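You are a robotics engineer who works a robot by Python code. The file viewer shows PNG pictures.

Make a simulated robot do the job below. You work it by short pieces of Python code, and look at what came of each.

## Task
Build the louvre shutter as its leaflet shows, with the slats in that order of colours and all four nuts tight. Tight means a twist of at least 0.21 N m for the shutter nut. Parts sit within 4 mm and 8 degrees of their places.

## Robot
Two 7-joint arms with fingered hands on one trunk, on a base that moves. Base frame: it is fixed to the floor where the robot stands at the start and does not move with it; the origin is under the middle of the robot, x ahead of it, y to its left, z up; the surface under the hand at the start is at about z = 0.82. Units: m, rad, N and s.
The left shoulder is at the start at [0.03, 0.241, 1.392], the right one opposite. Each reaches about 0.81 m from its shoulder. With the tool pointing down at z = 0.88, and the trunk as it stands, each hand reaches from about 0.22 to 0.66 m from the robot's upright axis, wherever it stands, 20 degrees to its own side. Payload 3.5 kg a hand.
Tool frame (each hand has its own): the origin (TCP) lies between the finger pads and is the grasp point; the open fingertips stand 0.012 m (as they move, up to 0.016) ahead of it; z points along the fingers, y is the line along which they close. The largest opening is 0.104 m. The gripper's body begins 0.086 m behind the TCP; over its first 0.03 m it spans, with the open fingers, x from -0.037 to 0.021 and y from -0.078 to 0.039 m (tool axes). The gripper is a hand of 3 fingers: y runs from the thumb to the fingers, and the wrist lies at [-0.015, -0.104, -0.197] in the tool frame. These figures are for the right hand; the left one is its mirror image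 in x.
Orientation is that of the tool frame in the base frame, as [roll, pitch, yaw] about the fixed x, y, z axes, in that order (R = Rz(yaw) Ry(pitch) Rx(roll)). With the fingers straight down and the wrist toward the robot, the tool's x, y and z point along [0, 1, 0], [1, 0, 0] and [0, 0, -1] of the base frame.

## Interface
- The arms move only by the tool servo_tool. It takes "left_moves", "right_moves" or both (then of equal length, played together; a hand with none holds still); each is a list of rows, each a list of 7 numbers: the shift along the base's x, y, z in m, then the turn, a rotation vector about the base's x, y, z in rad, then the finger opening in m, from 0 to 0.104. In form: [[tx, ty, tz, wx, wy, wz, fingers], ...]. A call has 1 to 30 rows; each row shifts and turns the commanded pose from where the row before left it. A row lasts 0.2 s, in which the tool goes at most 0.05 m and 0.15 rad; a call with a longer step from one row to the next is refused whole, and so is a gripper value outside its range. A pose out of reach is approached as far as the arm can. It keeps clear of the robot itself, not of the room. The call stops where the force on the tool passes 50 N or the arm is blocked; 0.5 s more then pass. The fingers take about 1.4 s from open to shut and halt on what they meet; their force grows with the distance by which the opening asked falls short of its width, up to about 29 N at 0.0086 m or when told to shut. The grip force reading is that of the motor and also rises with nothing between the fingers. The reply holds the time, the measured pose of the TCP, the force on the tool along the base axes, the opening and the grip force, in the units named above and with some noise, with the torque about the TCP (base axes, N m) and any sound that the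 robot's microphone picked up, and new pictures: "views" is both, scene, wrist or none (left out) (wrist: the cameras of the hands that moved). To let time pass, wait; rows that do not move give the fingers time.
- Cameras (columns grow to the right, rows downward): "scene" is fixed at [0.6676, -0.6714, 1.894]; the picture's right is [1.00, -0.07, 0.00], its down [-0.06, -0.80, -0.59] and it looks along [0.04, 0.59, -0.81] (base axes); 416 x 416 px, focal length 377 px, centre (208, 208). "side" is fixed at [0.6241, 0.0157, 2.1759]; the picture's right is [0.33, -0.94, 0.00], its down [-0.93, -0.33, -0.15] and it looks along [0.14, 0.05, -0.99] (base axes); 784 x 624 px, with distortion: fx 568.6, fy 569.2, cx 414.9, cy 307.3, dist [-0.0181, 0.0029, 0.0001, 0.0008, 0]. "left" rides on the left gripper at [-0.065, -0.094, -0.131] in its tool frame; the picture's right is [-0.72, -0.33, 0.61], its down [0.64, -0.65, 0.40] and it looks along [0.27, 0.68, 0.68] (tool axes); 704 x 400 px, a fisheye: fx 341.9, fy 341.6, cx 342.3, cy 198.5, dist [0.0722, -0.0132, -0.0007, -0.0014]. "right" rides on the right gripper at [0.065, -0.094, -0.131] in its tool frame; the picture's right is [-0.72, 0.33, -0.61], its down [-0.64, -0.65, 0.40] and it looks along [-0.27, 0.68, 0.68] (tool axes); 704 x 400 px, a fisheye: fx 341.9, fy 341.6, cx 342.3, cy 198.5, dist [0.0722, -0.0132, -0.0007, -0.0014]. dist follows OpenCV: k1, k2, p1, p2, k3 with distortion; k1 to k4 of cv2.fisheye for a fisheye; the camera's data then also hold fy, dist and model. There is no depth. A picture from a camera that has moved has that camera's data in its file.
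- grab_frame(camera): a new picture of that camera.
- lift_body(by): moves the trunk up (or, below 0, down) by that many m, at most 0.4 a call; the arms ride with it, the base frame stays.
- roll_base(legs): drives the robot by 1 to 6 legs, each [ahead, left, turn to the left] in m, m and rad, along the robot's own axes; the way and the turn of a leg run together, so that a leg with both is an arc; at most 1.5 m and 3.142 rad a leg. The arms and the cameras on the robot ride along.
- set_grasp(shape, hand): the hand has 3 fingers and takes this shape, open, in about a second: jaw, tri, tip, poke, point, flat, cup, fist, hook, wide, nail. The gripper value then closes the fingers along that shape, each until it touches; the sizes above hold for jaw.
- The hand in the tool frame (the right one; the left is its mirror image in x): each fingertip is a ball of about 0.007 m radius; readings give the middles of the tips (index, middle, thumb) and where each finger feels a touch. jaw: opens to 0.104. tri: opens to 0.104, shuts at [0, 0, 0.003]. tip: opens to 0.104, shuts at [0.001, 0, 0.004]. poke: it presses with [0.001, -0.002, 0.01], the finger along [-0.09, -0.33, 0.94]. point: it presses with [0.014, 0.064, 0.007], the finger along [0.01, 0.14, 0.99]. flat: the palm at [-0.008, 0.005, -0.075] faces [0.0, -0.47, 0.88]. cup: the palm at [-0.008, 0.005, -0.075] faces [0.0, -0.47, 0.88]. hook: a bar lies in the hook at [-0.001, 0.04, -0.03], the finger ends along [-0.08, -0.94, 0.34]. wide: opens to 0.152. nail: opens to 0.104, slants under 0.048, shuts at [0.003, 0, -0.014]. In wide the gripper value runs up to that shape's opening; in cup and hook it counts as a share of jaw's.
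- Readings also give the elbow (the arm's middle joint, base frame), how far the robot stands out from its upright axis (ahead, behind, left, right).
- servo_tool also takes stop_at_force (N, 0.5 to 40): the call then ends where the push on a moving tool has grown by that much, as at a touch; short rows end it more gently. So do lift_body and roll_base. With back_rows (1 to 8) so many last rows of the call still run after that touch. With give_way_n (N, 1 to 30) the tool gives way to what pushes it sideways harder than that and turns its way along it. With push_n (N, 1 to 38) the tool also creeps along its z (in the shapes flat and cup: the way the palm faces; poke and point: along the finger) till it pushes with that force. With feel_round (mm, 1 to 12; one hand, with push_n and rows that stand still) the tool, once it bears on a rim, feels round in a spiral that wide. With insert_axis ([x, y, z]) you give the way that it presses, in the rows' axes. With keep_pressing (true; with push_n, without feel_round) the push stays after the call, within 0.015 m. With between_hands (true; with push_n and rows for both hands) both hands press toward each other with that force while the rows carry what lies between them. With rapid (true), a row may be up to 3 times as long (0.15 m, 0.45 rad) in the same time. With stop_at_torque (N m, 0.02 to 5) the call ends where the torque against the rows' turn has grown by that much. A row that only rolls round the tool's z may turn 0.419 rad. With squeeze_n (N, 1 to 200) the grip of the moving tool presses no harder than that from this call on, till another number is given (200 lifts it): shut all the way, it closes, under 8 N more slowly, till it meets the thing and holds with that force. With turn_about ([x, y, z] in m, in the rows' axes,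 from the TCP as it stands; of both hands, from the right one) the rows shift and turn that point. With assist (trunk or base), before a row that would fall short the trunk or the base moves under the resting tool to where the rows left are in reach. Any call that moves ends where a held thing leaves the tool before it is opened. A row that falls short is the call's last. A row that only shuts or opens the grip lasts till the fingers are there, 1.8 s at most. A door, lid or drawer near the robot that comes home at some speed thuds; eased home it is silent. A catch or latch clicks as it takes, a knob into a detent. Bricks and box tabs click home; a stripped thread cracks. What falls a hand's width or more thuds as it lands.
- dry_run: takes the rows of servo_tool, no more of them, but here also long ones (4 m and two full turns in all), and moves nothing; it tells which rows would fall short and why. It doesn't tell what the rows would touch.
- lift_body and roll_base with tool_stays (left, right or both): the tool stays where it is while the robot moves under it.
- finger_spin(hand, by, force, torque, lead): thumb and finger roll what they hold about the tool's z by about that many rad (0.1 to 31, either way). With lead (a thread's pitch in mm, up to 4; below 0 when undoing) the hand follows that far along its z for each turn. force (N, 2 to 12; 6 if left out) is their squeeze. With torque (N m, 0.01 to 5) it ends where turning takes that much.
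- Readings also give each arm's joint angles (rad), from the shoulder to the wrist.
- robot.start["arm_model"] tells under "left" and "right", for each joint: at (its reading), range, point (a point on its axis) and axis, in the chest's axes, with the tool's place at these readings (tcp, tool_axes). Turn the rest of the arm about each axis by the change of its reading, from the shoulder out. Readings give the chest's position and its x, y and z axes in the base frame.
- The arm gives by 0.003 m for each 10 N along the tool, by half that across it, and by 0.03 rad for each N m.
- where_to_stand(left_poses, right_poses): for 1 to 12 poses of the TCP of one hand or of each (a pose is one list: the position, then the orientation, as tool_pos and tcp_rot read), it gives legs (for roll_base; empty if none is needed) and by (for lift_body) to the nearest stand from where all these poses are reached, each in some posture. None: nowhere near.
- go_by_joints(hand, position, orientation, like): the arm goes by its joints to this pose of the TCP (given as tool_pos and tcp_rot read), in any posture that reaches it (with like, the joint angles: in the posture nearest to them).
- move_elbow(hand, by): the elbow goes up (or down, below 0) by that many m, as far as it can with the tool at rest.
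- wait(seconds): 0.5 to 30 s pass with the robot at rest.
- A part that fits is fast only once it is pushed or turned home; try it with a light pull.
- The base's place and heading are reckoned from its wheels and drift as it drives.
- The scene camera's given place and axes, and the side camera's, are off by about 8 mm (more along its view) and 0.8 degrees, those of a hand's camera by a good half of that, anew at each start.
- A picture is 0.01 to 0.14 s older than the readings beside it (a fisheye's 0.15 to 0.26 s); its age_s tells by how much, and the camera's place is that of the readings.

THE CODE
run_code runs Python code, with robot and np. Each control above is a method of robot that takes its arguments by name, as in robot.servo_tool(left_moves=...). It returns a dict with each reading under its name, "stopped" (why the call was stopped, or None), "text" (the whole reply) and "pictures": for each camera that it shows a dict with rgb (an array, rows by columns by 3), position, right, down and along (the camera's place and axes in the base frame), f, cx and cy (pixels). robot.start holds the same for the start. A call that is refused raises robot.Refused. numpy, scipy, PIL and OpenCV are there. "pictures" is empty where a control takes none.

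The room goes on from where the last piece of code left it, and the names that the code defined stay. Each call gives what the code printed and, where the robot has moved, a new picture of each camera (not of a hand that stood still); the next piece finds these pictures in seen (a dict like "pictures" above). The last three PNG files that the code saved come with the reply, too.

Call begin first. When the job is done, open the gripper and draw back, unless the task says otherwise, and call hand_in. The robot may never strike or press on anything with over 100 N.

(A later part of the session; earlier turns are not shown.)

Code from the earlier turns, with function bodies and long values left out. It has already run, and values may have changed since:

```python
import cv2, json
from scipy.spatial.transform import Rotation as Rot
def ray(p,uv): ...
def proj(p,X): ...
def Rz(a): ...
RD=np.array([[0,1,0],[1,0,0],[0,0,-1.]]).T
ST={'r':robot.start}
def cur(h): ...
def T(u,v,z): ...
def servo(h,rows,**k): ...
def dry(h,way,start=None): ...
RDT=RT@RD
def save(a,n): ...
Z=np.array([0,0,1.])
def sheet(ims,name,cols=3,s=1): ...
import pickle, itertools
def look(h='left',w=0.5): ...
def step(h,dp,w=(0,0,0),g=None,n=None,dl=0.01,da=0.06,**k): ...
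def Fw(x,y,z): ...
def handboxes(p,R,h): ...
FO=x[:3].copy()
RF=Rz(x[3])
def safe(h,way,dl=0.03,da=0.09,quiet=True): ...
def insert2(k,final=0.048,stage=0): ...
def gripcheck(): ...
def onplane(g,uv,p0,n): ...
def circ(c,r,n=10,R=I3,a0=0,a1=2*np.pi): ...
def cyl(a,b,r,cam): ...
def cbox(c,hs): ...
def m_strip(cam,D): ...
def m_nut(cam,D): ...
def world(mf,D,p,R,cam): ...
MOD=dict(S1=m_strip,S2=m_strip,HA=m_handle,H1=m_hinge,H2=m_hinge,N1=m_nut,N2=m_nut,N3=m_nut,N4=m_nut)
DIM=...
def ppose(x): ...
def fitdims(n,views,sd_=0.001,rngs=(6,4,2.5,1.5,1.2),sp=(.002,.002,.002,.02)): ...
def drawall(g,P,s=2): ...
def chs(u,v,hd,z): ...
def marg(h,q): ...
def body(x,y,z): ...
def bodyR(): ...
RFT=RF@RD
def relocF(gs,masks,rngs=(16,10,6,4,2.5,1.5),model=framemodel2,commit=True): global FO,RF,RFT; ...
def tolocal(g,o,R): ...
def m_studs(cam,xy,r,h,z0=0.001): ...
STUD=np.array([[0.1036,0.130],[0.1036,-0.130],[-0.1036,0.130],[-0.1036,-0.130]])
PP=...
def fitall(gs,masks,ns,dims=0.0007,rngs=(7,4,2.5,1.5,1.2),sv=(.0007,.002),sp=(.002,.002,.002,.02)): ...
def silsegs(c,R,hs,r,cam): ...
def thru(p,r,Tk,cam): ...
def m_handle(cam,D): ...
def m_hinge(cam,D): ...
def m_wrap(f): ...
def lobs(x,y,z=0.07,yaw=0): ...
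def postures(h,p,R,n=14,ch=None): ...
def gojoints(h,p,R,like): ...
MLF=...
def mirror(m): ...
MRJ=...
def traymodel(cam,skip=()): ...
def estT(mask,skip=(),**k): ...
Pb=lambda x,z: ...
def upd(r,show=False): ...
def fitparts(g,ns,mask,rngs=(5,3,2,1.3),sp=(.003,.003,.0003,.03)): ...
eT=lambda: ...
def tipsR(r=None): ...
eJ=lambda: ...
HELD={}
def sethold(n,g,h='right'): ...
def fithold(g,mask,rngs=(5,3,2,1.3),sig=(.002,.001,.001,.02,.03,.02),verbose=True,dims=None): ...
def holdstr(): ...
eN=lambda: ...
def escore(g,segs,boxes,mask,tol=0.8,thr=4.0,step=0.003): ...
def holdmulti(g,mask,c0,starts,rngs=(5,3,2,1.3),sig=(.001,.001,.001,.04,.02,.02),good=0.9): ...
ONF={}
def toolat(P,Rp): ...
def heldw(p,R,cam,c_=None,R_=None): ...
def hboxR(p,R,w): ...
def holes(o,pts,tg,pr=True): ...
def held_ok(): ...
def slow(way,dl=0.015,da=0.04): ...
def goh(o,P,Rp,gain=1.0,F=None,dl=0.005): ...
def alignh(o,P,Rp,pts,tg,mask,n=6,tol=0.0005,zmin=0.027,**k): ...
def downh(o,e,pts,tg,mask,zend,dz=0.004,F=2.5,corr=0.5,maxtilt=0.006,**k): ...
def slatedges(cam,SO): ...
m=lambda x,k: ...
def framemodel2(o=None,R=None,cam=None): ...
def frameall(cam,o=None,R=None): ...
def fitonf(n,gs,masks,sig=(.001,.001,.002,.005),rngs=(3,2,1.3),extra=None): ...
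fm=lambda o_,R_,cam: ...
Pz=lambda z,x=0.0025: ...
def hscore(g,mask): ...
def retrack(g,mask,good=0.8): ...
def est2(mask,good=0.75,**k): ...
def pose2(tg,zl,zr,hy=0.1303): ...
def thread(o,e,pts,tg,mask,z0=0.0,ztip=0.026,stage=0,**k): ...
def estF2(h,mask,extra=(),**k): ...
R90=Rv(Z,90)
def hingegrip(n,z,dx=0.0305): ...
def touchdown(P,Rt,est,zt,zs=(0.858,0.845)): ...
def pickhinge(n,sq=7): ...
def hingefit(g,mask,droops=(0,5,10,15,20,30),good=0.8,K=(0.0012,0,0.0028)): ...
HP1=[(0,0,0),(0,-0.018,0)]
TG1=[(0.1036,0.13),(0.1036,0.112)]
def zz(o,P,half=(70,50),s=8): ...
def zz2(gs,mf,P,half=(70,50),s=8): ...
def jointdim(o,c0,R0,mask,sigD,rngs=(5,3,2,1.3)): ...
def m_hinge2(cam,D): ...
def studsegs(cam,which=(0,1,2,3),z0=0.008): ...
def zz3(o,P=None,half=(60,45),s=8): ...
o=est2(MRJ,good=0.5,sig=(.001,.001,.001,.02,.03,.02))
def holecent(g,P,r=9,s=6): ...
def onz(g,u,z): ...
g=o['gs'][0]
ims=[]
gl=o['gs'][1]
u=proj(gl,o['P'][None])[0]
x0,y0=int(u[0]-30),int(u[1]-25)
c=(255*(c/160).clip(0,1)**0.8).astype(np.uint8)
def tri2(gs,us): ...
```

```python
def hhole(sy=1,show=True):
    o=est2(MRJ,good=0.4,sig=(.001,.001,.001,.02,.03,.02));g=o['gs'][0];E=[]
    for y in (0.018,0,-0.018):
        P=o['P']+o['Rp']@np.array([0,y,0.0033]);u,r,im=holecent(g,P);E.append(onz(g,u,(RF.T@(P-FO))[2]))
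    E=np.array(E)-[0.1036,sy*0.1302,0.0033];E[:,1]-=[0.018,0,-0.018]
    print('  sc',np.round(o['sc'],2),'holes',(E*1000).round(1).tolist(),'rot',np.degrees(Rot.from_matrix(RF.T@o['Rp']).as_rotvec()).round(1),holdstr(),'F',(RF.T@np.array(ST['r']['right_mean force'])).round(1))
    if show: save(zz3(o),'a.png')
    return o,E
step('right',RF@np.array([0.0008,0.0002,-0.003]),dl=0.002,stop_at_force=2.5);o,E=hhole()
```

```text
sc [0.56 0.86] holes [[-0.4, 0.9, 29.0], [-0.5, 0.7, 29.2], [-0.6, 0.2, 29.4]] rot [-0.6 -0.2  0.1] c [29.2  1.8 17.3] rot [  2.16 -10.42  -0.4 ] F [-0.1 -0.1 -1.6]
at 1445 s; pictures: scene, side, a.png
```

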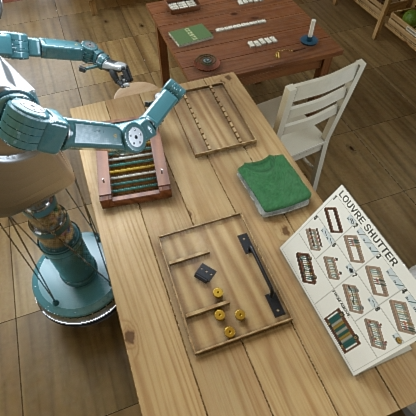

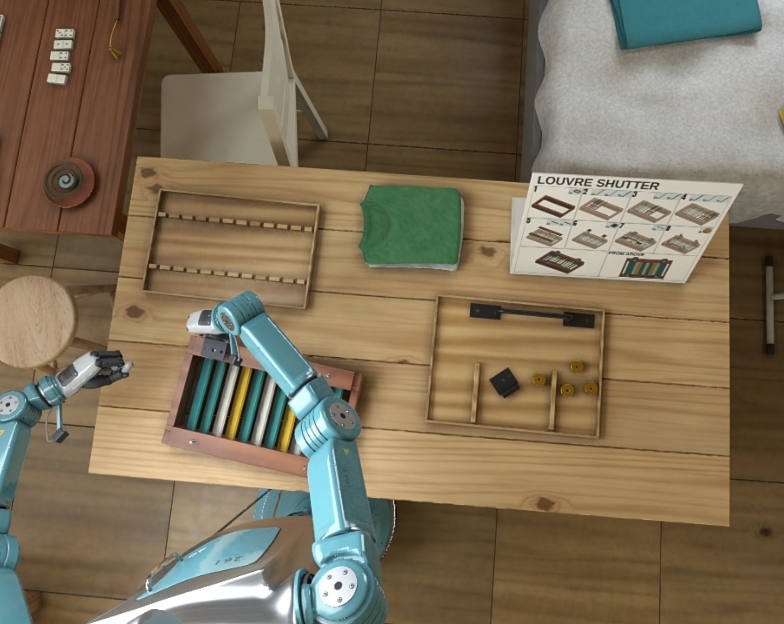

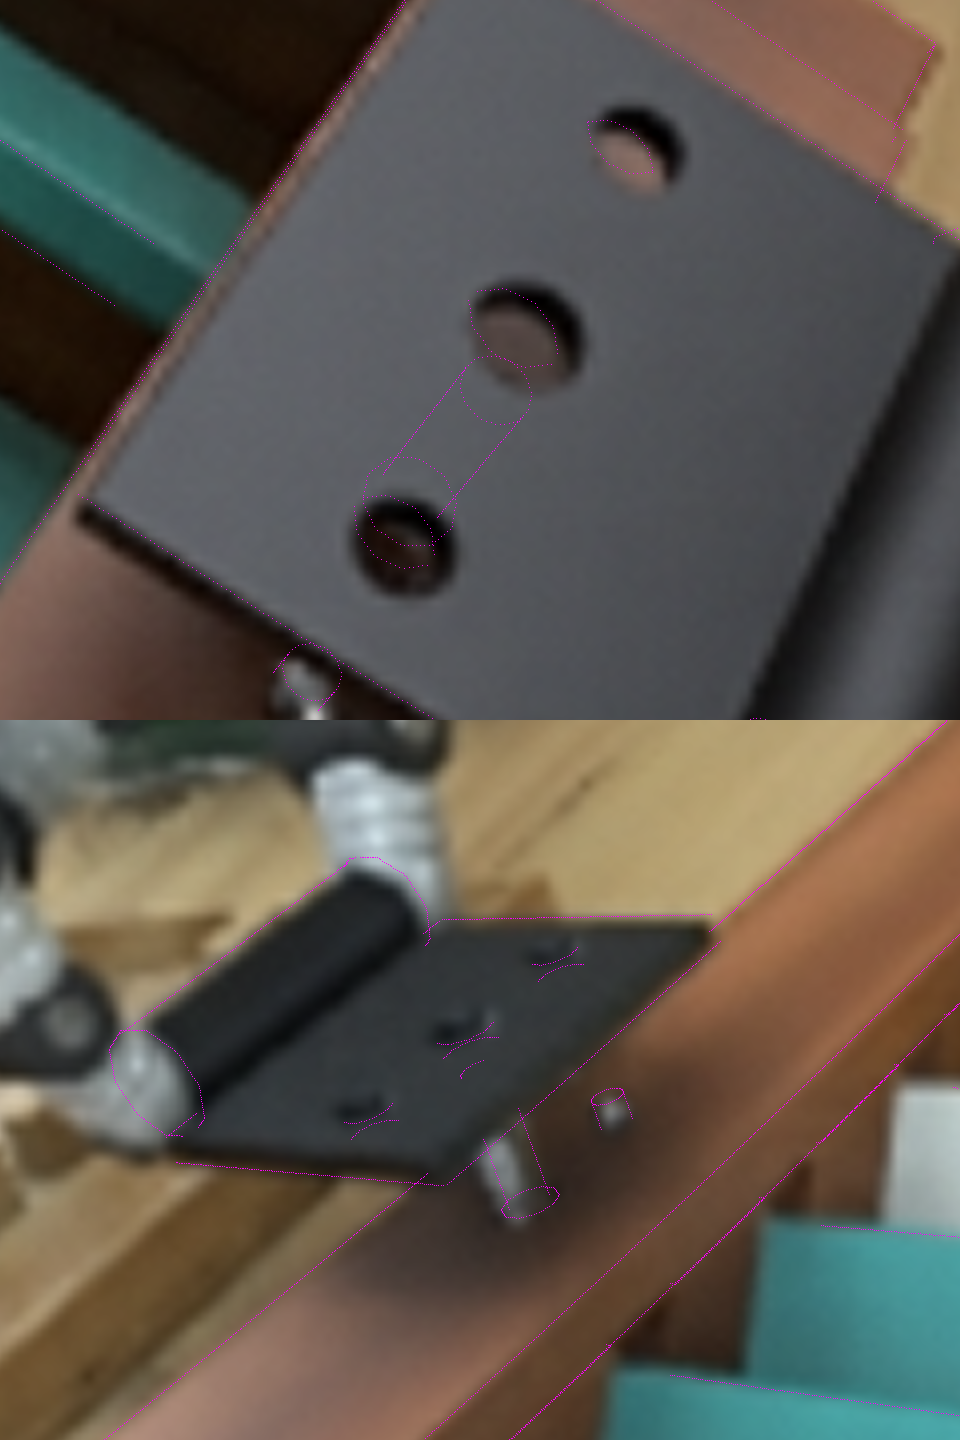

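```python
r=step('right',RF@np.array([0.0004,-0.0005,-0.0035]),dl=0.0015,stop_at_force=2.5);o,E=hhole()
r=step('right',RF@np.r_[-E[1,:2]*0.5,-0.004],dl=0.0015,stop_at_force=2.5);print(r['stopped']);o,E=hhole()
```

```text
sc [0.5  0.74] holes [[1.3, -0.8, 25.0], [1.2, -1.2, 25.2], [1.1, -1.5, 25.4]] rot [-0.7 -0.4 -0. ] c [28.6  1.8 17. ] rot [  2.19 -10.64  -0.21] F [-0.5 -0.1 -0.6]
None
  sc [0.57 0.82] holes [[0.2, -0.0, 21.2], [0.0, -0.2, 21.4], [-0.0, -0.8, 21.6]] rot [-0.7 -1.  -0.2] c [28.6  1.9 17.1] rot [  2.2  -11.26  -0.07] F [-0.4 -0.8 -1. ]
at 1448 s; pictures: scene, right, side, a.png
```

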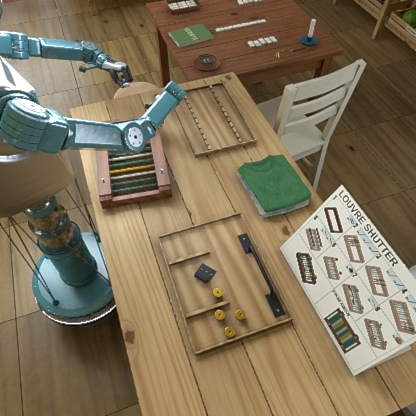

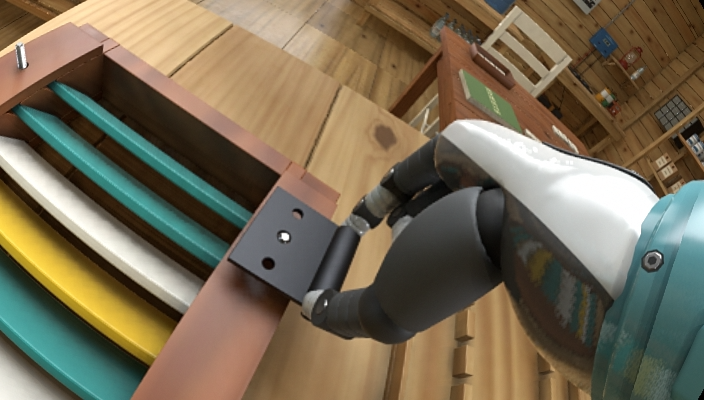

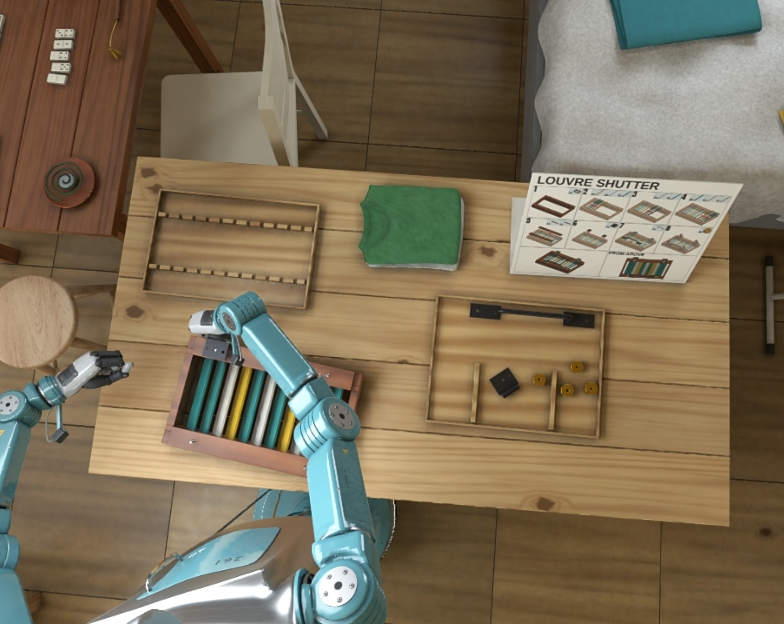

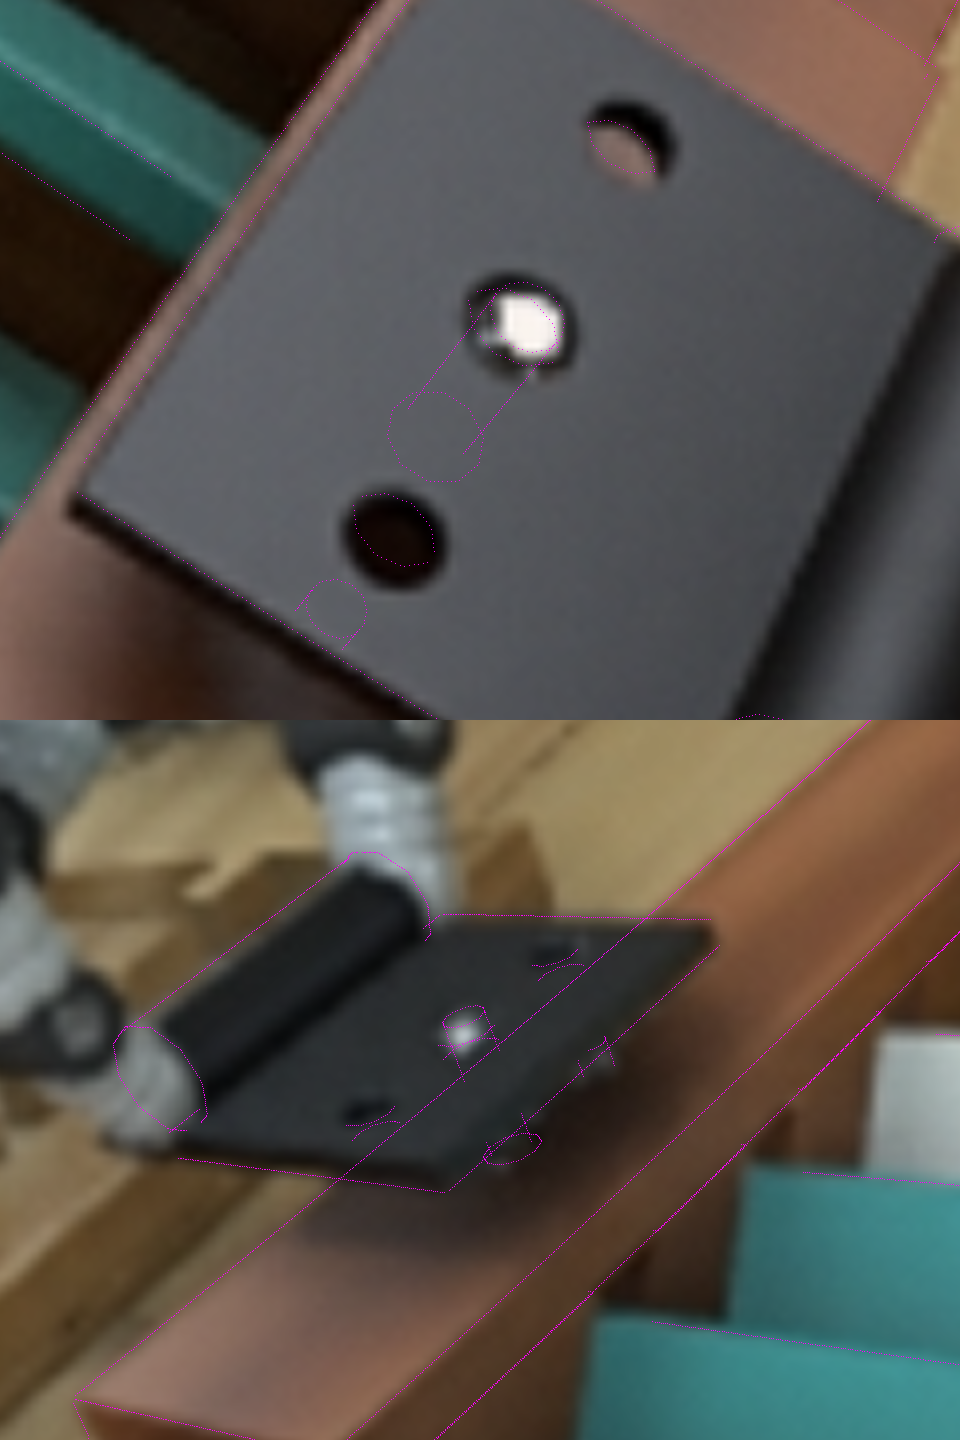

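```python
for dz in (0.004,0.004,0.003,0.003):
    lat=-(E[0,:2]+E[2,:2])/2*0.5;z=E[1,2];dz=min(dz,z-0.0075)
    r=step('right',RF@np.r_[lat,-dz],dl=0.0015,stop_at_force=2.5);print(r['stopped']);o,E=hhole()
    if r['stopped'] or abs(E[0,2]-E[2,2])>0.0015 or E[1,2]<0.0085: break
```

```text
None
  sc [0.58 0.81] holes [[-0.4, -0.1, 18.2], [-0.5, 0.1, 18.5], [-0.6, -1.0, 18.7]] rot [-0.8 -0.8  0.2] c [28.7  1.8 17.2] rot [  2.33 -11.    -0.44] F [ 0.1 -0.1 -0.8]
None
  sc [0.5 0.8] holes [[-0.1, 1.0, 13.4], [0.4, 2.0, 13.5], [-0.2, -0.0, 13.7]] rot [-0.6 -0.8 -0. ] c [28.6  1.8 17.2] rot [  2.1  -11.03  -0.21] F [-0.3 -0.5 -0.6]
None
  sc [0.58 0.83] holes [[-0.1, 0.7, 10.8], [-0.2, 2.6, 11.1], [-0.3, -0.3, 11.3]] rot [-0.8  0.2 -0.1] c [28.8  1.8 16.8] rot [  2.33 -10.08  -0.17] F [-0.1 -0.  -0.8]
None
  sc [0.61 0.91] holes [[0.2, -1.7, 8.3], [0.6, 2.5, 8.4], [-0.1, -0.4, 8.5]] rot [-0.4  0.5  0. ] c [28.8  1.8 16.7] rot [ 1.94 -9.71 -0.31] F [ 0.2 -0.3 -0.7]
at 1454 s; pictures: scene, right, side, a.png
```

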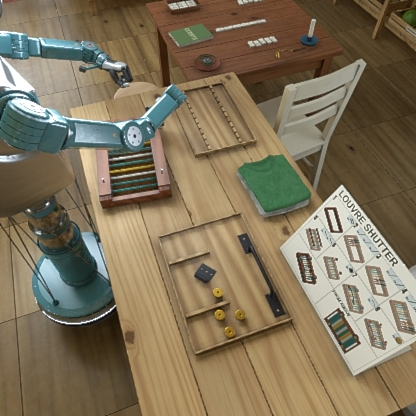

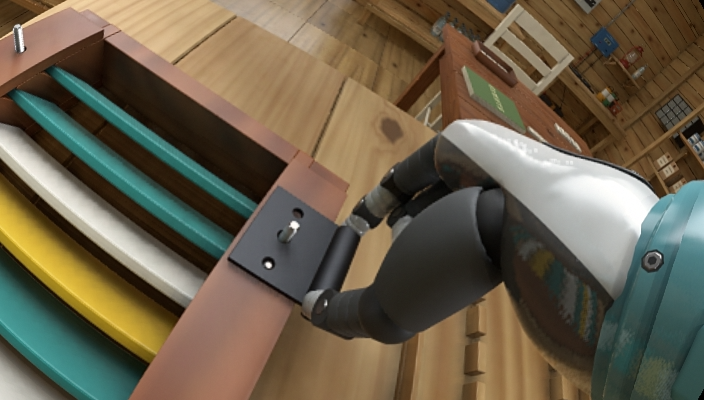

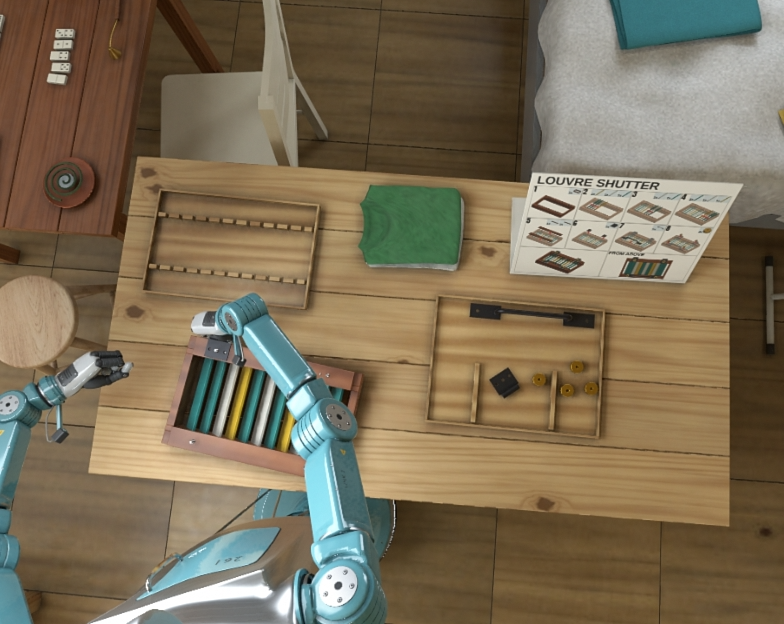

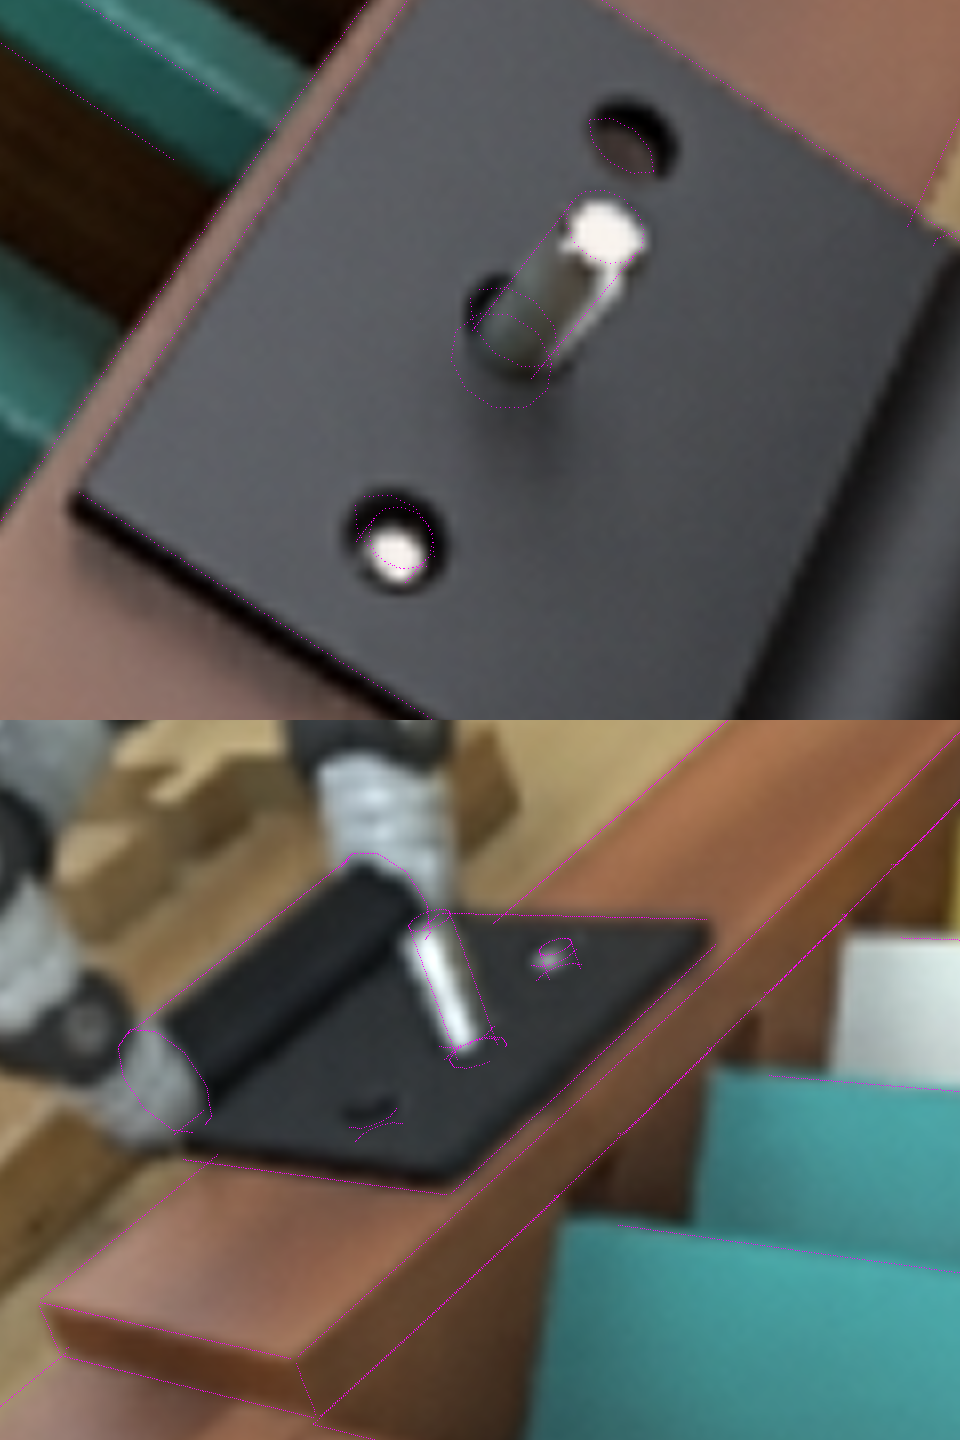

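```python
print(DIM['S1'])
r=step('right',[0,0,-0.001],dl=0.001,stop_at_force=2)
r=servo('right',[[0,0,0,0,0,0,0.046]]*2);print(tipsR())
r=servo('right',[[0,0,0,0,0,0,0.056]]*2);print(tipsR())
p,R=cur('right');step('right',RF@np.array([0.004,0,0.03]),dl=0.005,stop_at_force=3)
ONF['H1']=(0.1036,0.130,0.008,0.0)
g=estF2('right',MRJ);gl=estF2('left',MLF)
ims=fitonf('H1',[g,gl],[MRJ,MLF],sig=(.001,.001,.002,.03));HELD.clear()
def zf(gs,P,half=(60,45),s=8):
    def mf(k): FM=frameall(gs[k]['position']);return np.r_[FM[0],studsegs(gs[k]['position'])],FM[1]
    return zz2(gs,mf,P,half,s)
save(zf([g,gl],Fw(0.11,0.13,0.012)),'a.png')
```

```text
[0.375  0.0419 0.0079 0.1303 0.0034]
STOPPED: stopped in row 1 (right hand): the force on the tool changed by as much as was asked; the commanded pose now lies on the row's line, as far along as the tool got
ff 0.1 w 47.0 tips [[0.1, 31.7, 3.4], [-9.5, -3.0, -57.9], [-0.3, -30.9, 3.4]] touch [[4.8, 27.0, 7.6], None, [4.1, -27.4, 7.4]] F [ 0.3 -0.1  0.6]
ff 0.1 w 57.2 tips [[0.0, 35.5, 4.5], [-9.4, -2.5, -46.7], [-0.3, -36.5, 3.5]] touch None F [ 0.2 -0.1  0. ]
efit n 2114 med px 0.24 inl 0.85
  on frame H1 [102.97 130.28   8.06] yaw,roll,pitch [0.12 0.58 1.52] [-0.1 -0.2  0.1  1.7 -1.4 -0.9 -0.  -0.  -0.1 -0.1  0.2  0.3]
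at 1460 s; pictures: scene, right, side, a.png
```

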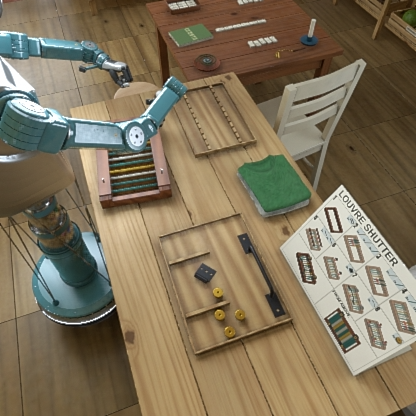

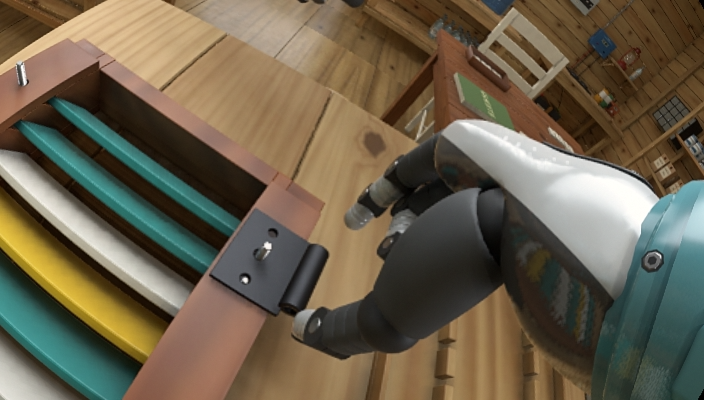

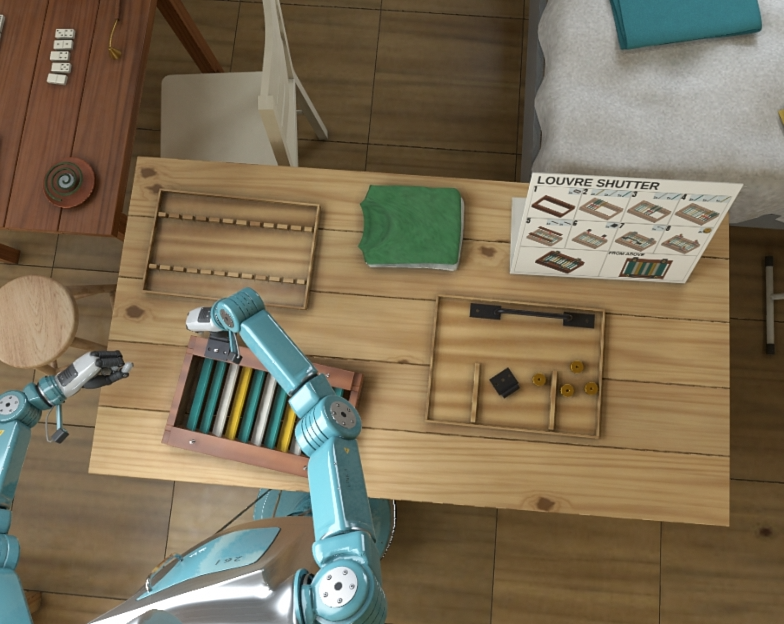

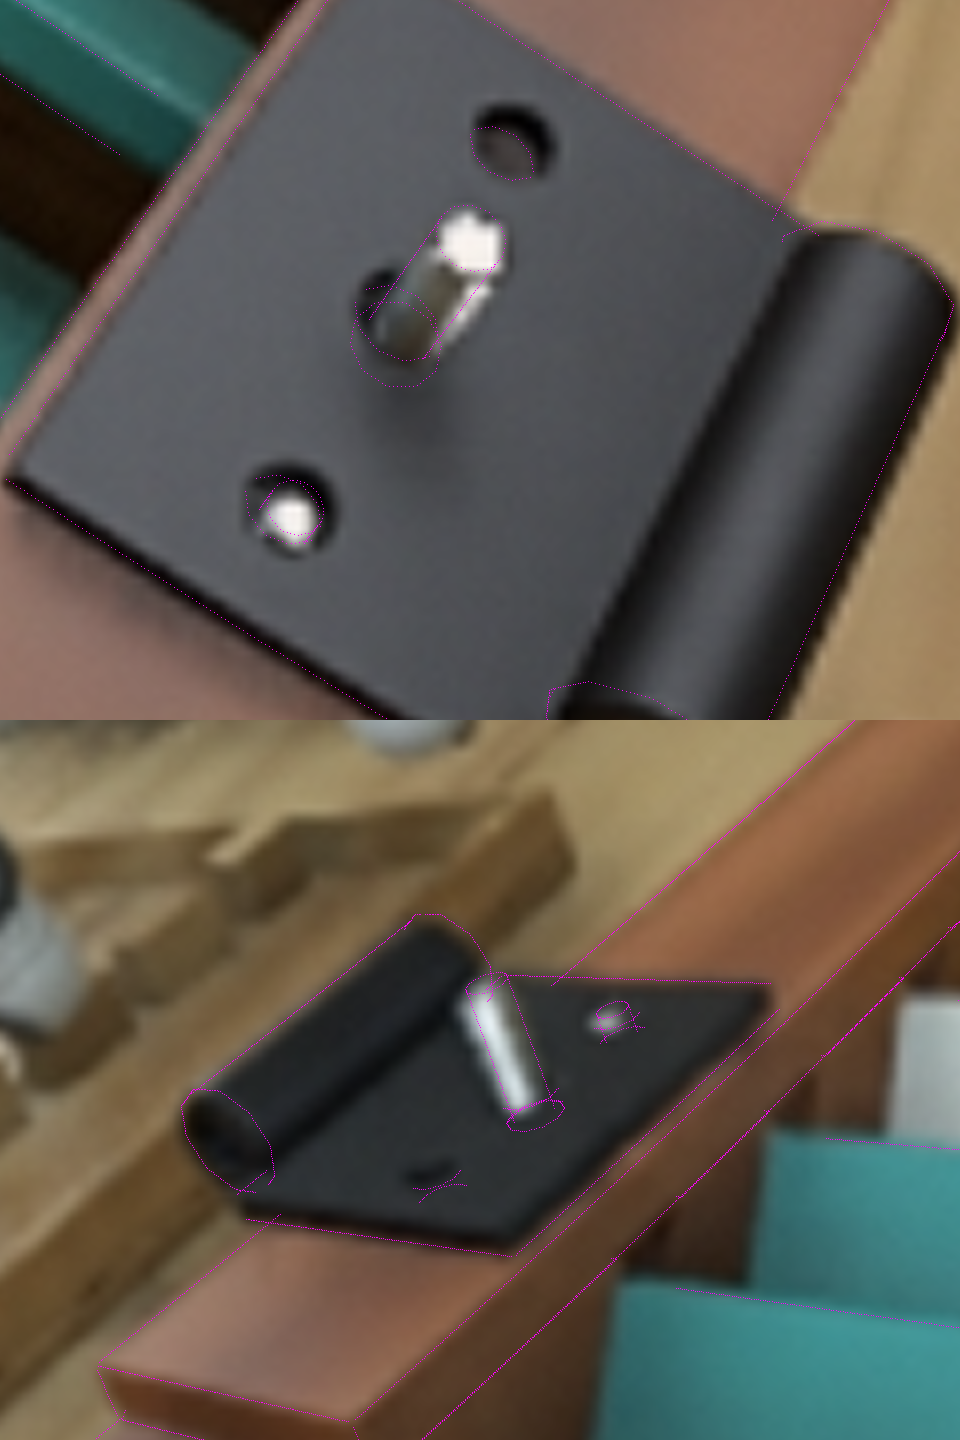

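```python
P,Rt=hingegrip('H2',0.90)
way=[(Fw(0.133,0.13,0.09),R90@RFT),(Fw(0.133,-0.05,0.10),R90@RFT),(T(0.64,-0.15,0.96),Rz(np.radians(30))@RDT),(T(0.63,-0.30,0.95),Rz(np.radians(-20))@RDT),(P,Rt)]
print(dry('right',way))
safe('right',way);print(np.round(ST['r']['right_joint angles'],2))
g=estT(MRJ);im=fitparts(g,['H2'],MRJ);save(im,'a.png')
```

```text
every row is in reach
right fingertips at the last pose, as now bent (base frame): [[0.722, -0.203, 0.896], [0.685, -0.185, 0.946], [0.665, -0.157, 0.896]]
move right err 0.0061 0.011 right T [ 0.6353 -0.1512  0.9637] rpy [-3.135 -0.008  2.353] F [-0.1 -0.5 -0.6] w 0.0572 ff 0.0 q [-0.642, 0.862, 0.571, 2.14, 1.03, -1.007, -0.042]
move right err 0.0051 0.009 right T [ 0.6335 -0.2972  0.9476] rpy [-3.136  0.007  1.481] F [ 0.4 -0.3  0.8] w 0.0572 ff 0.0 q [-0.588, 0.606, 0.764, 2.049, 0.562, -1.199, 0.497]
[-0.39  0.46  0.72  1.88  0.15 -1.33  0.88]
efit n 347 med px 0.15 inl 0.90
   H2 [ 646.1 -336.9  828. ] -143.39 moved [-0.7  0.3  0.3]
at 1470 s; pictures: scene, right, side, a.png
```

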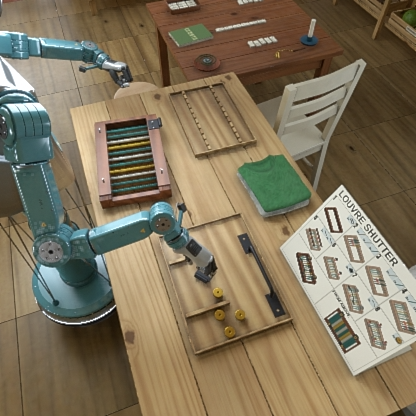

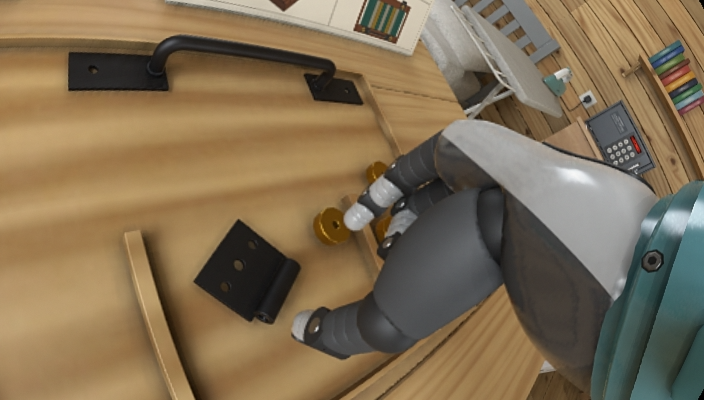

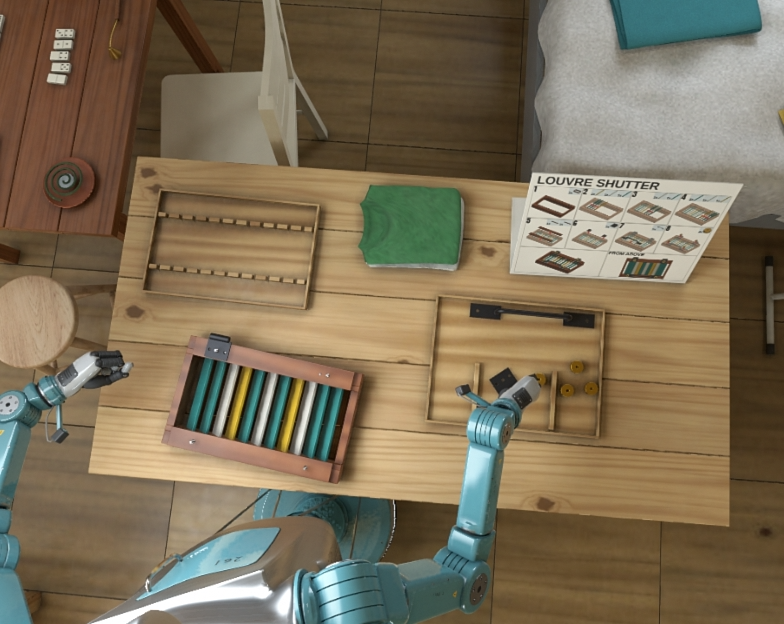

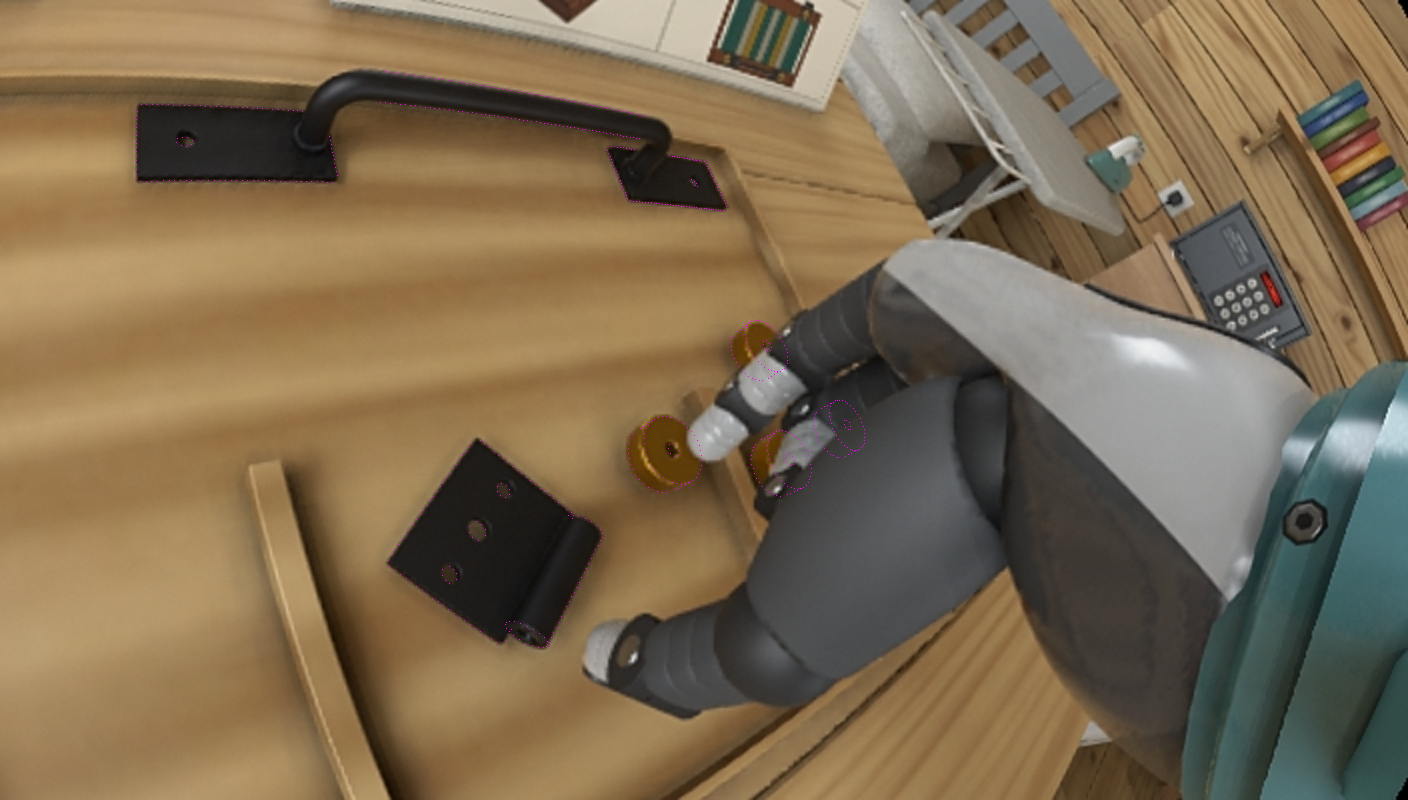

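```python
P,Rt=hingegrip('H2',0.85,0.0305);g=touchdown(P,Rt,eJ,0.8372)
r=servo('right',[[0,0,0,0,0,0,0.046],[0,0,0,0,0,0,0.0],[0,0,0,0,0,0,0.0]],squeeze_n=7);g=look('right');print(tipsR())
r=servo('right',[[0,0,0,0,0,0,0.0]]*3,squeeze_n=14);g=look('right');print(tipsR())
fitparts(g,['H2'],MRJ);HELD.clear();sethold('H2',g);HELD['R0']=(R90@RD).T;print(holdstr())
for i in range(2):
    r=step('right',[0,0,0.0125],dl=0.002)
    g=look('right',1.0);print(tipsR());s,im=hingefit(g,MRJ,droops=(10,6,15,2));save(im,'a.png')
```

```text
fine 0 [ -0.3    0.35 -42.46] [-2.9  2.6  5.8] dx [0.5 1.1 0.6 1.9 2.4 3. ]
  fine 1 [-0.86 -1.04  0.19] [-2.1  2.1  5.9] dx [-0.4  0.9  0.5  1.3  3.7  3.6]
  fine 2 [-0.47  0.14  0.2 ] [ 5.8 -0.3 -3.3] dx [0.6 1.7 0.7 2.3 3.8 3.2]
  last [ 0.5  0.6 -6.8]
  off [ 0.5 -0.1 -1.3] ff 0.1 w 56.8 tips [[-0.2, 34.9, 4.7], [-9.3, -4.0, -47.4], [-0.3, -36.5, 3.5]] touch None F [-0.2  0.1 -0.1]
ff 7.7 w 39.3 tips [[0.4, 25.5, 3.2], [-8.1, -3.2, -57.5], [0.2, -27.2, 2.2]] touch [[0.8, 22.8, 3.4], None, [0.2, -23.2, 3.0]] F [-0.2 -0.1 -0. ]
ff 14.2 w 36.6 tips [[-0.2, 25.1, 4.2], [-9.0, -3.2, -58.8], [1.0, -26.4, 3.8]] touch [[1.0, 22.7, 3.2], None, [0.8, -22.6, 1.6]] F [-0.3  0.2  0. ]
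efit n 209 med px 0.10 inl 0.94
   H2 [ 646.2 -336.6  827.8] -144.17 moved [ 0.1  0.4 -0.2]
c [31.9 -0.8  9.4] rot [0.   0.27 0.48]
ff 14.0 w 36.6 tips [[-0.2, 25.1, 4.2], [-9.0, -3.2, -58.8], [0.2, -25.7, 3.2]] touch [[-0.4, 22.0, 1.9], None, [-0.7, -23.3, 1.1]] F [ 0.2  0.1 -0.9]
  held 0.78 c [28.9 -0.7 13.8] rot [ 0.06 -7.47 -0.87] knuckle [ 0.7 -0.3  2.3]
ff 13.8 w 36.3 tips [[-0.2, 25.1, 4.2], [-9.0, -3.2, -58.8], [0.2, -26.2, 3.0]] touch [[-0.1, 22.6, 2.0], None, [-0.5, -23.2, 2.1]] F [ 0.1  0.1 -1.1]
  held 0.95 c [29.  -0.7 13.9] rot [ 0.16 -7.86 -0.53] knuckle [ 0.9 -0.4  2.2]
at 1486 s; pictures: scene, right, side, a.png
```

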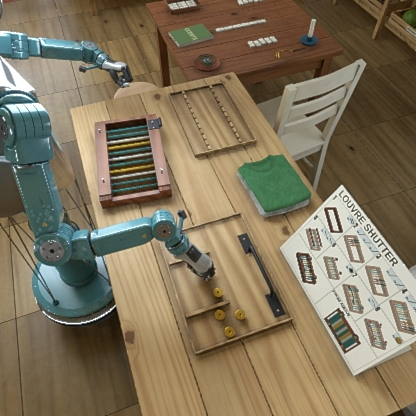

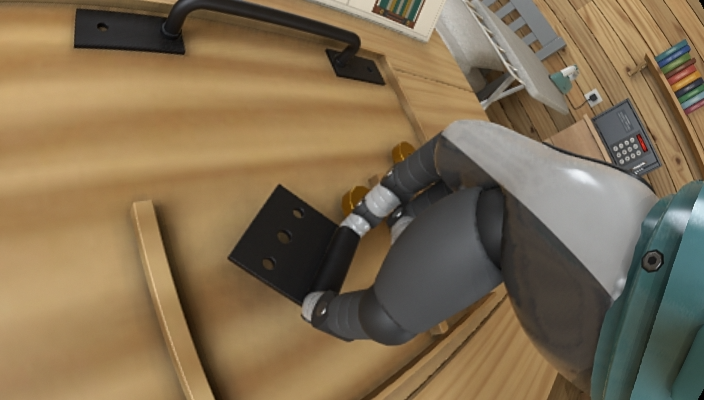

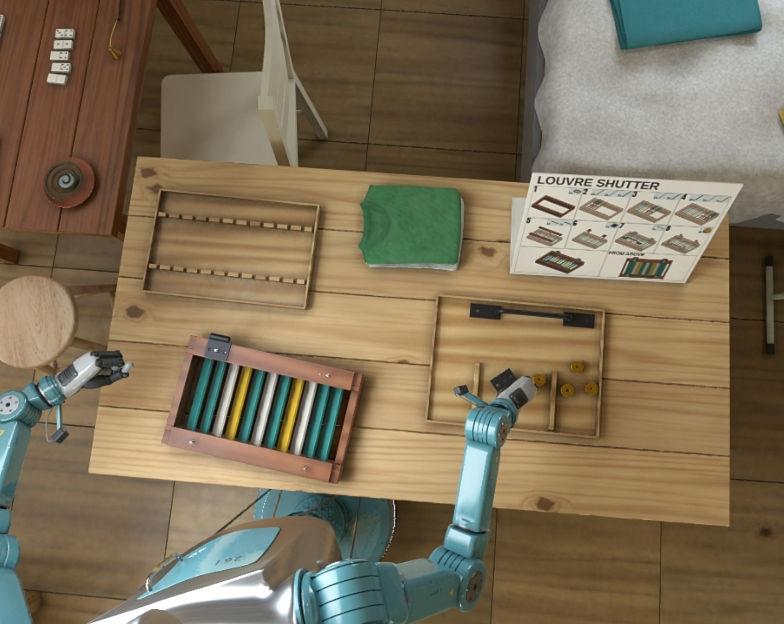

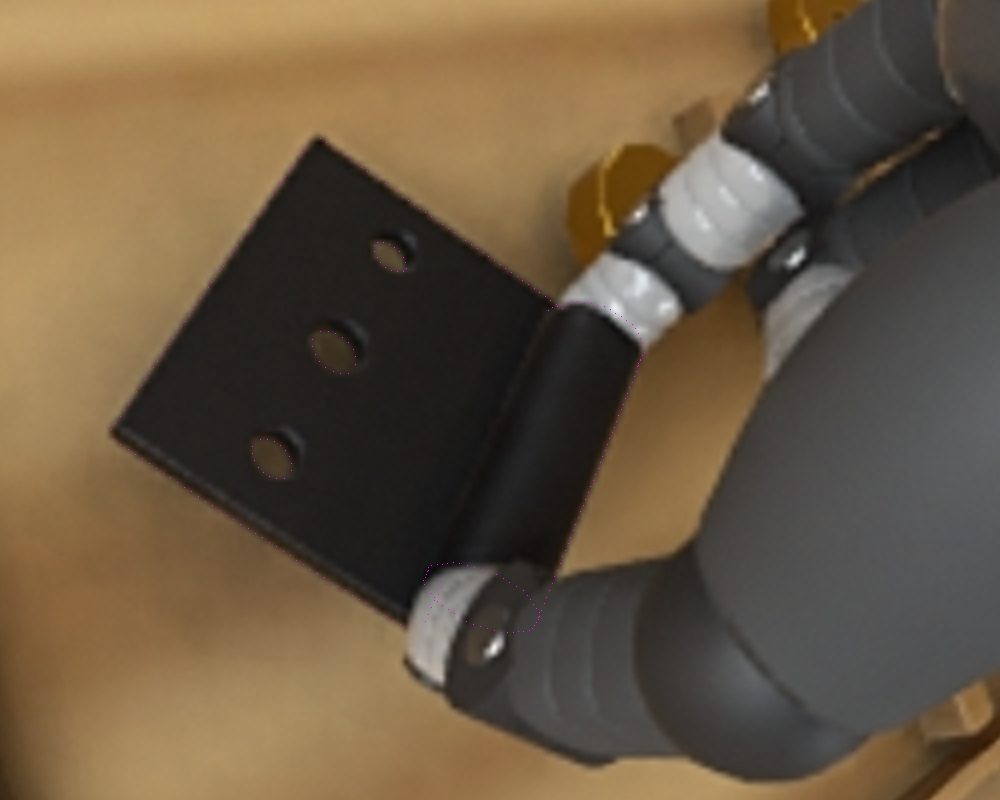

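```python
PP.pop('H2',None)
HELD['cgood']=HELD['c'].copy();HELD['rgood']=np.degrees(Rot.from_matrix(HELD['R']@HELD['R0'].T).as_rotvec())
def lowest(p,R,h='left'):
    return min(((np.array([c+Rb@(hh*np.array(s)) for s in itertools.product((-1,1),repeat=3)])-FO)@RF)[:,2].min() for c,Rb,hh in handboxes(p,R,h))
import itertools
print(lowest(*lobs(0.04,0.03,0.09)))
way=[lobs(0.04,0.28,0.11),lobs(0.04,0.03,0.11),lobs(0.04,0.03,0.09)]
print(dry('left',way))
p,R=toolat(Fw(0.1036,-0.13,0.045),RF)
P,Rt=hingegrip.__call__ and cur('right')
wayr=[(P+Z*0.07,Rt),(T(0.63,-0.28,0.95),Rz(np.radians(-10))@RDT),(T(0.64,-0.15,0.96),Rz(np.radians(40))@RDT),(T(0.64,-0.06,0.96),R),(p+Z*0.04,R),(p,R)]
print(dry('right',wayr))
```

```text
0.05757145266286823
every row is in reach
left fingertips at the last pose, as now bent (base frame): [[0.481, 0.402, 1.0], [0.487, 0.416, 0.994], [0.507, 0.365, 0.987]]
every row is in reach
right fingertips at the last pose, as now bent (base frame): [[0.618, 0.253, 0.917], [0.639, 0.227, 0.978], [0.624, 0.202, 0.918]]
at 1486 s; pictures: scene, side
```

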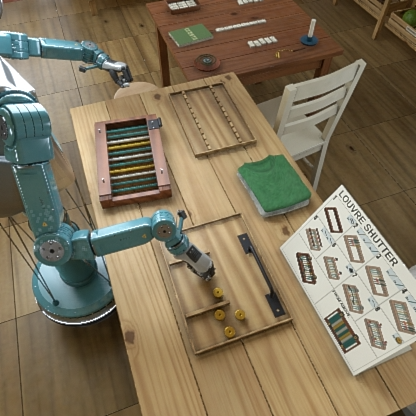

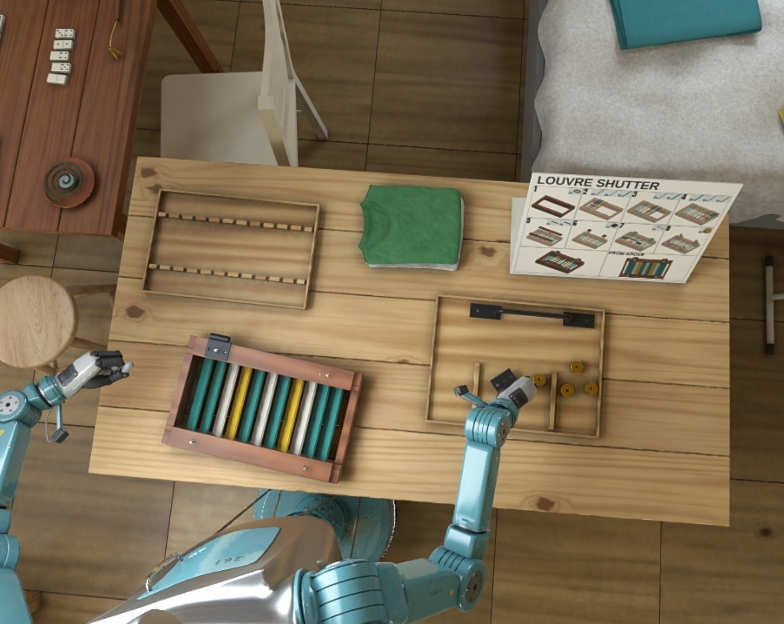

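```python
slow(wayr[:-1])
safe('left',[lobs(0.04,0.28,0.11),lobs(0.04,0.03,0.11),lobs(0.04,0.03,0.08)],dl=0.02);print(ST['r']['left_elbow'] if 'left_elbow' in ST['r'] else '',np.round(ST['r']['left_joint angles'],2))
g=look('right');s,im=hingefit(g,MRJ,droops=(8,12,16,4))
p,R=toolat(Fw(0.1036,-0.13,0.042),RF);slow([(p,R)],dl=0.008)
g=look('right');s,im=hingefit(g,MRJ,droops=(8,12,16,4))
HELD['c']=HELD['c']+[0,0.0015,0.0018]
o=est2(MRJ,good=0.3,rngs=(6,4,3,2,1.3),sig=(.0015,.0015,.0015,.02,.03,.02));o,E=hhole(-1);sheet(o['ims'],'b.png',1)
```

```text
move right err 0.0045 0.006 right T [ 0.6412 -0.06    0.9643] rpy [ 3.139 -0.141 -3.039] F [-0.6 -1.  -1.9] w 0.0365 ff 13.8 q [0.024, 1.103, -0.079, 1.789, 1.669, -1.225, -0.867]
[0.1186, 0.6259, 1.1314] [ 0.92  0.53 -1.54  1.62 -0.76  0.07  1.99]
  held 0.93 c [29.6 -0.9 13.4] rot [ 1.2  -9.13 -0.04] knuckle [ 1.7 -0.7  1.1]
  held 0.88 c [29.5 -0.9 13.5] rot [ 1.22 -9.43  0.09] knuckle [ 1.7 -0.7  1. ]
  sc [0.85 0.67] holes [[2.7, 2.9, 35.8], [2.8, 3.0, 35.6], [2.8, 3.4, 35.4]] rot [ 0.6 -0.2  0.4] c [29.2  0.1 14.9] rot [ 0.53 -9.21  0.01] F [-0.3 -0.2 -0.7]
at 1512 s; pictures: scene, right, left, side, a.png, b.png
```

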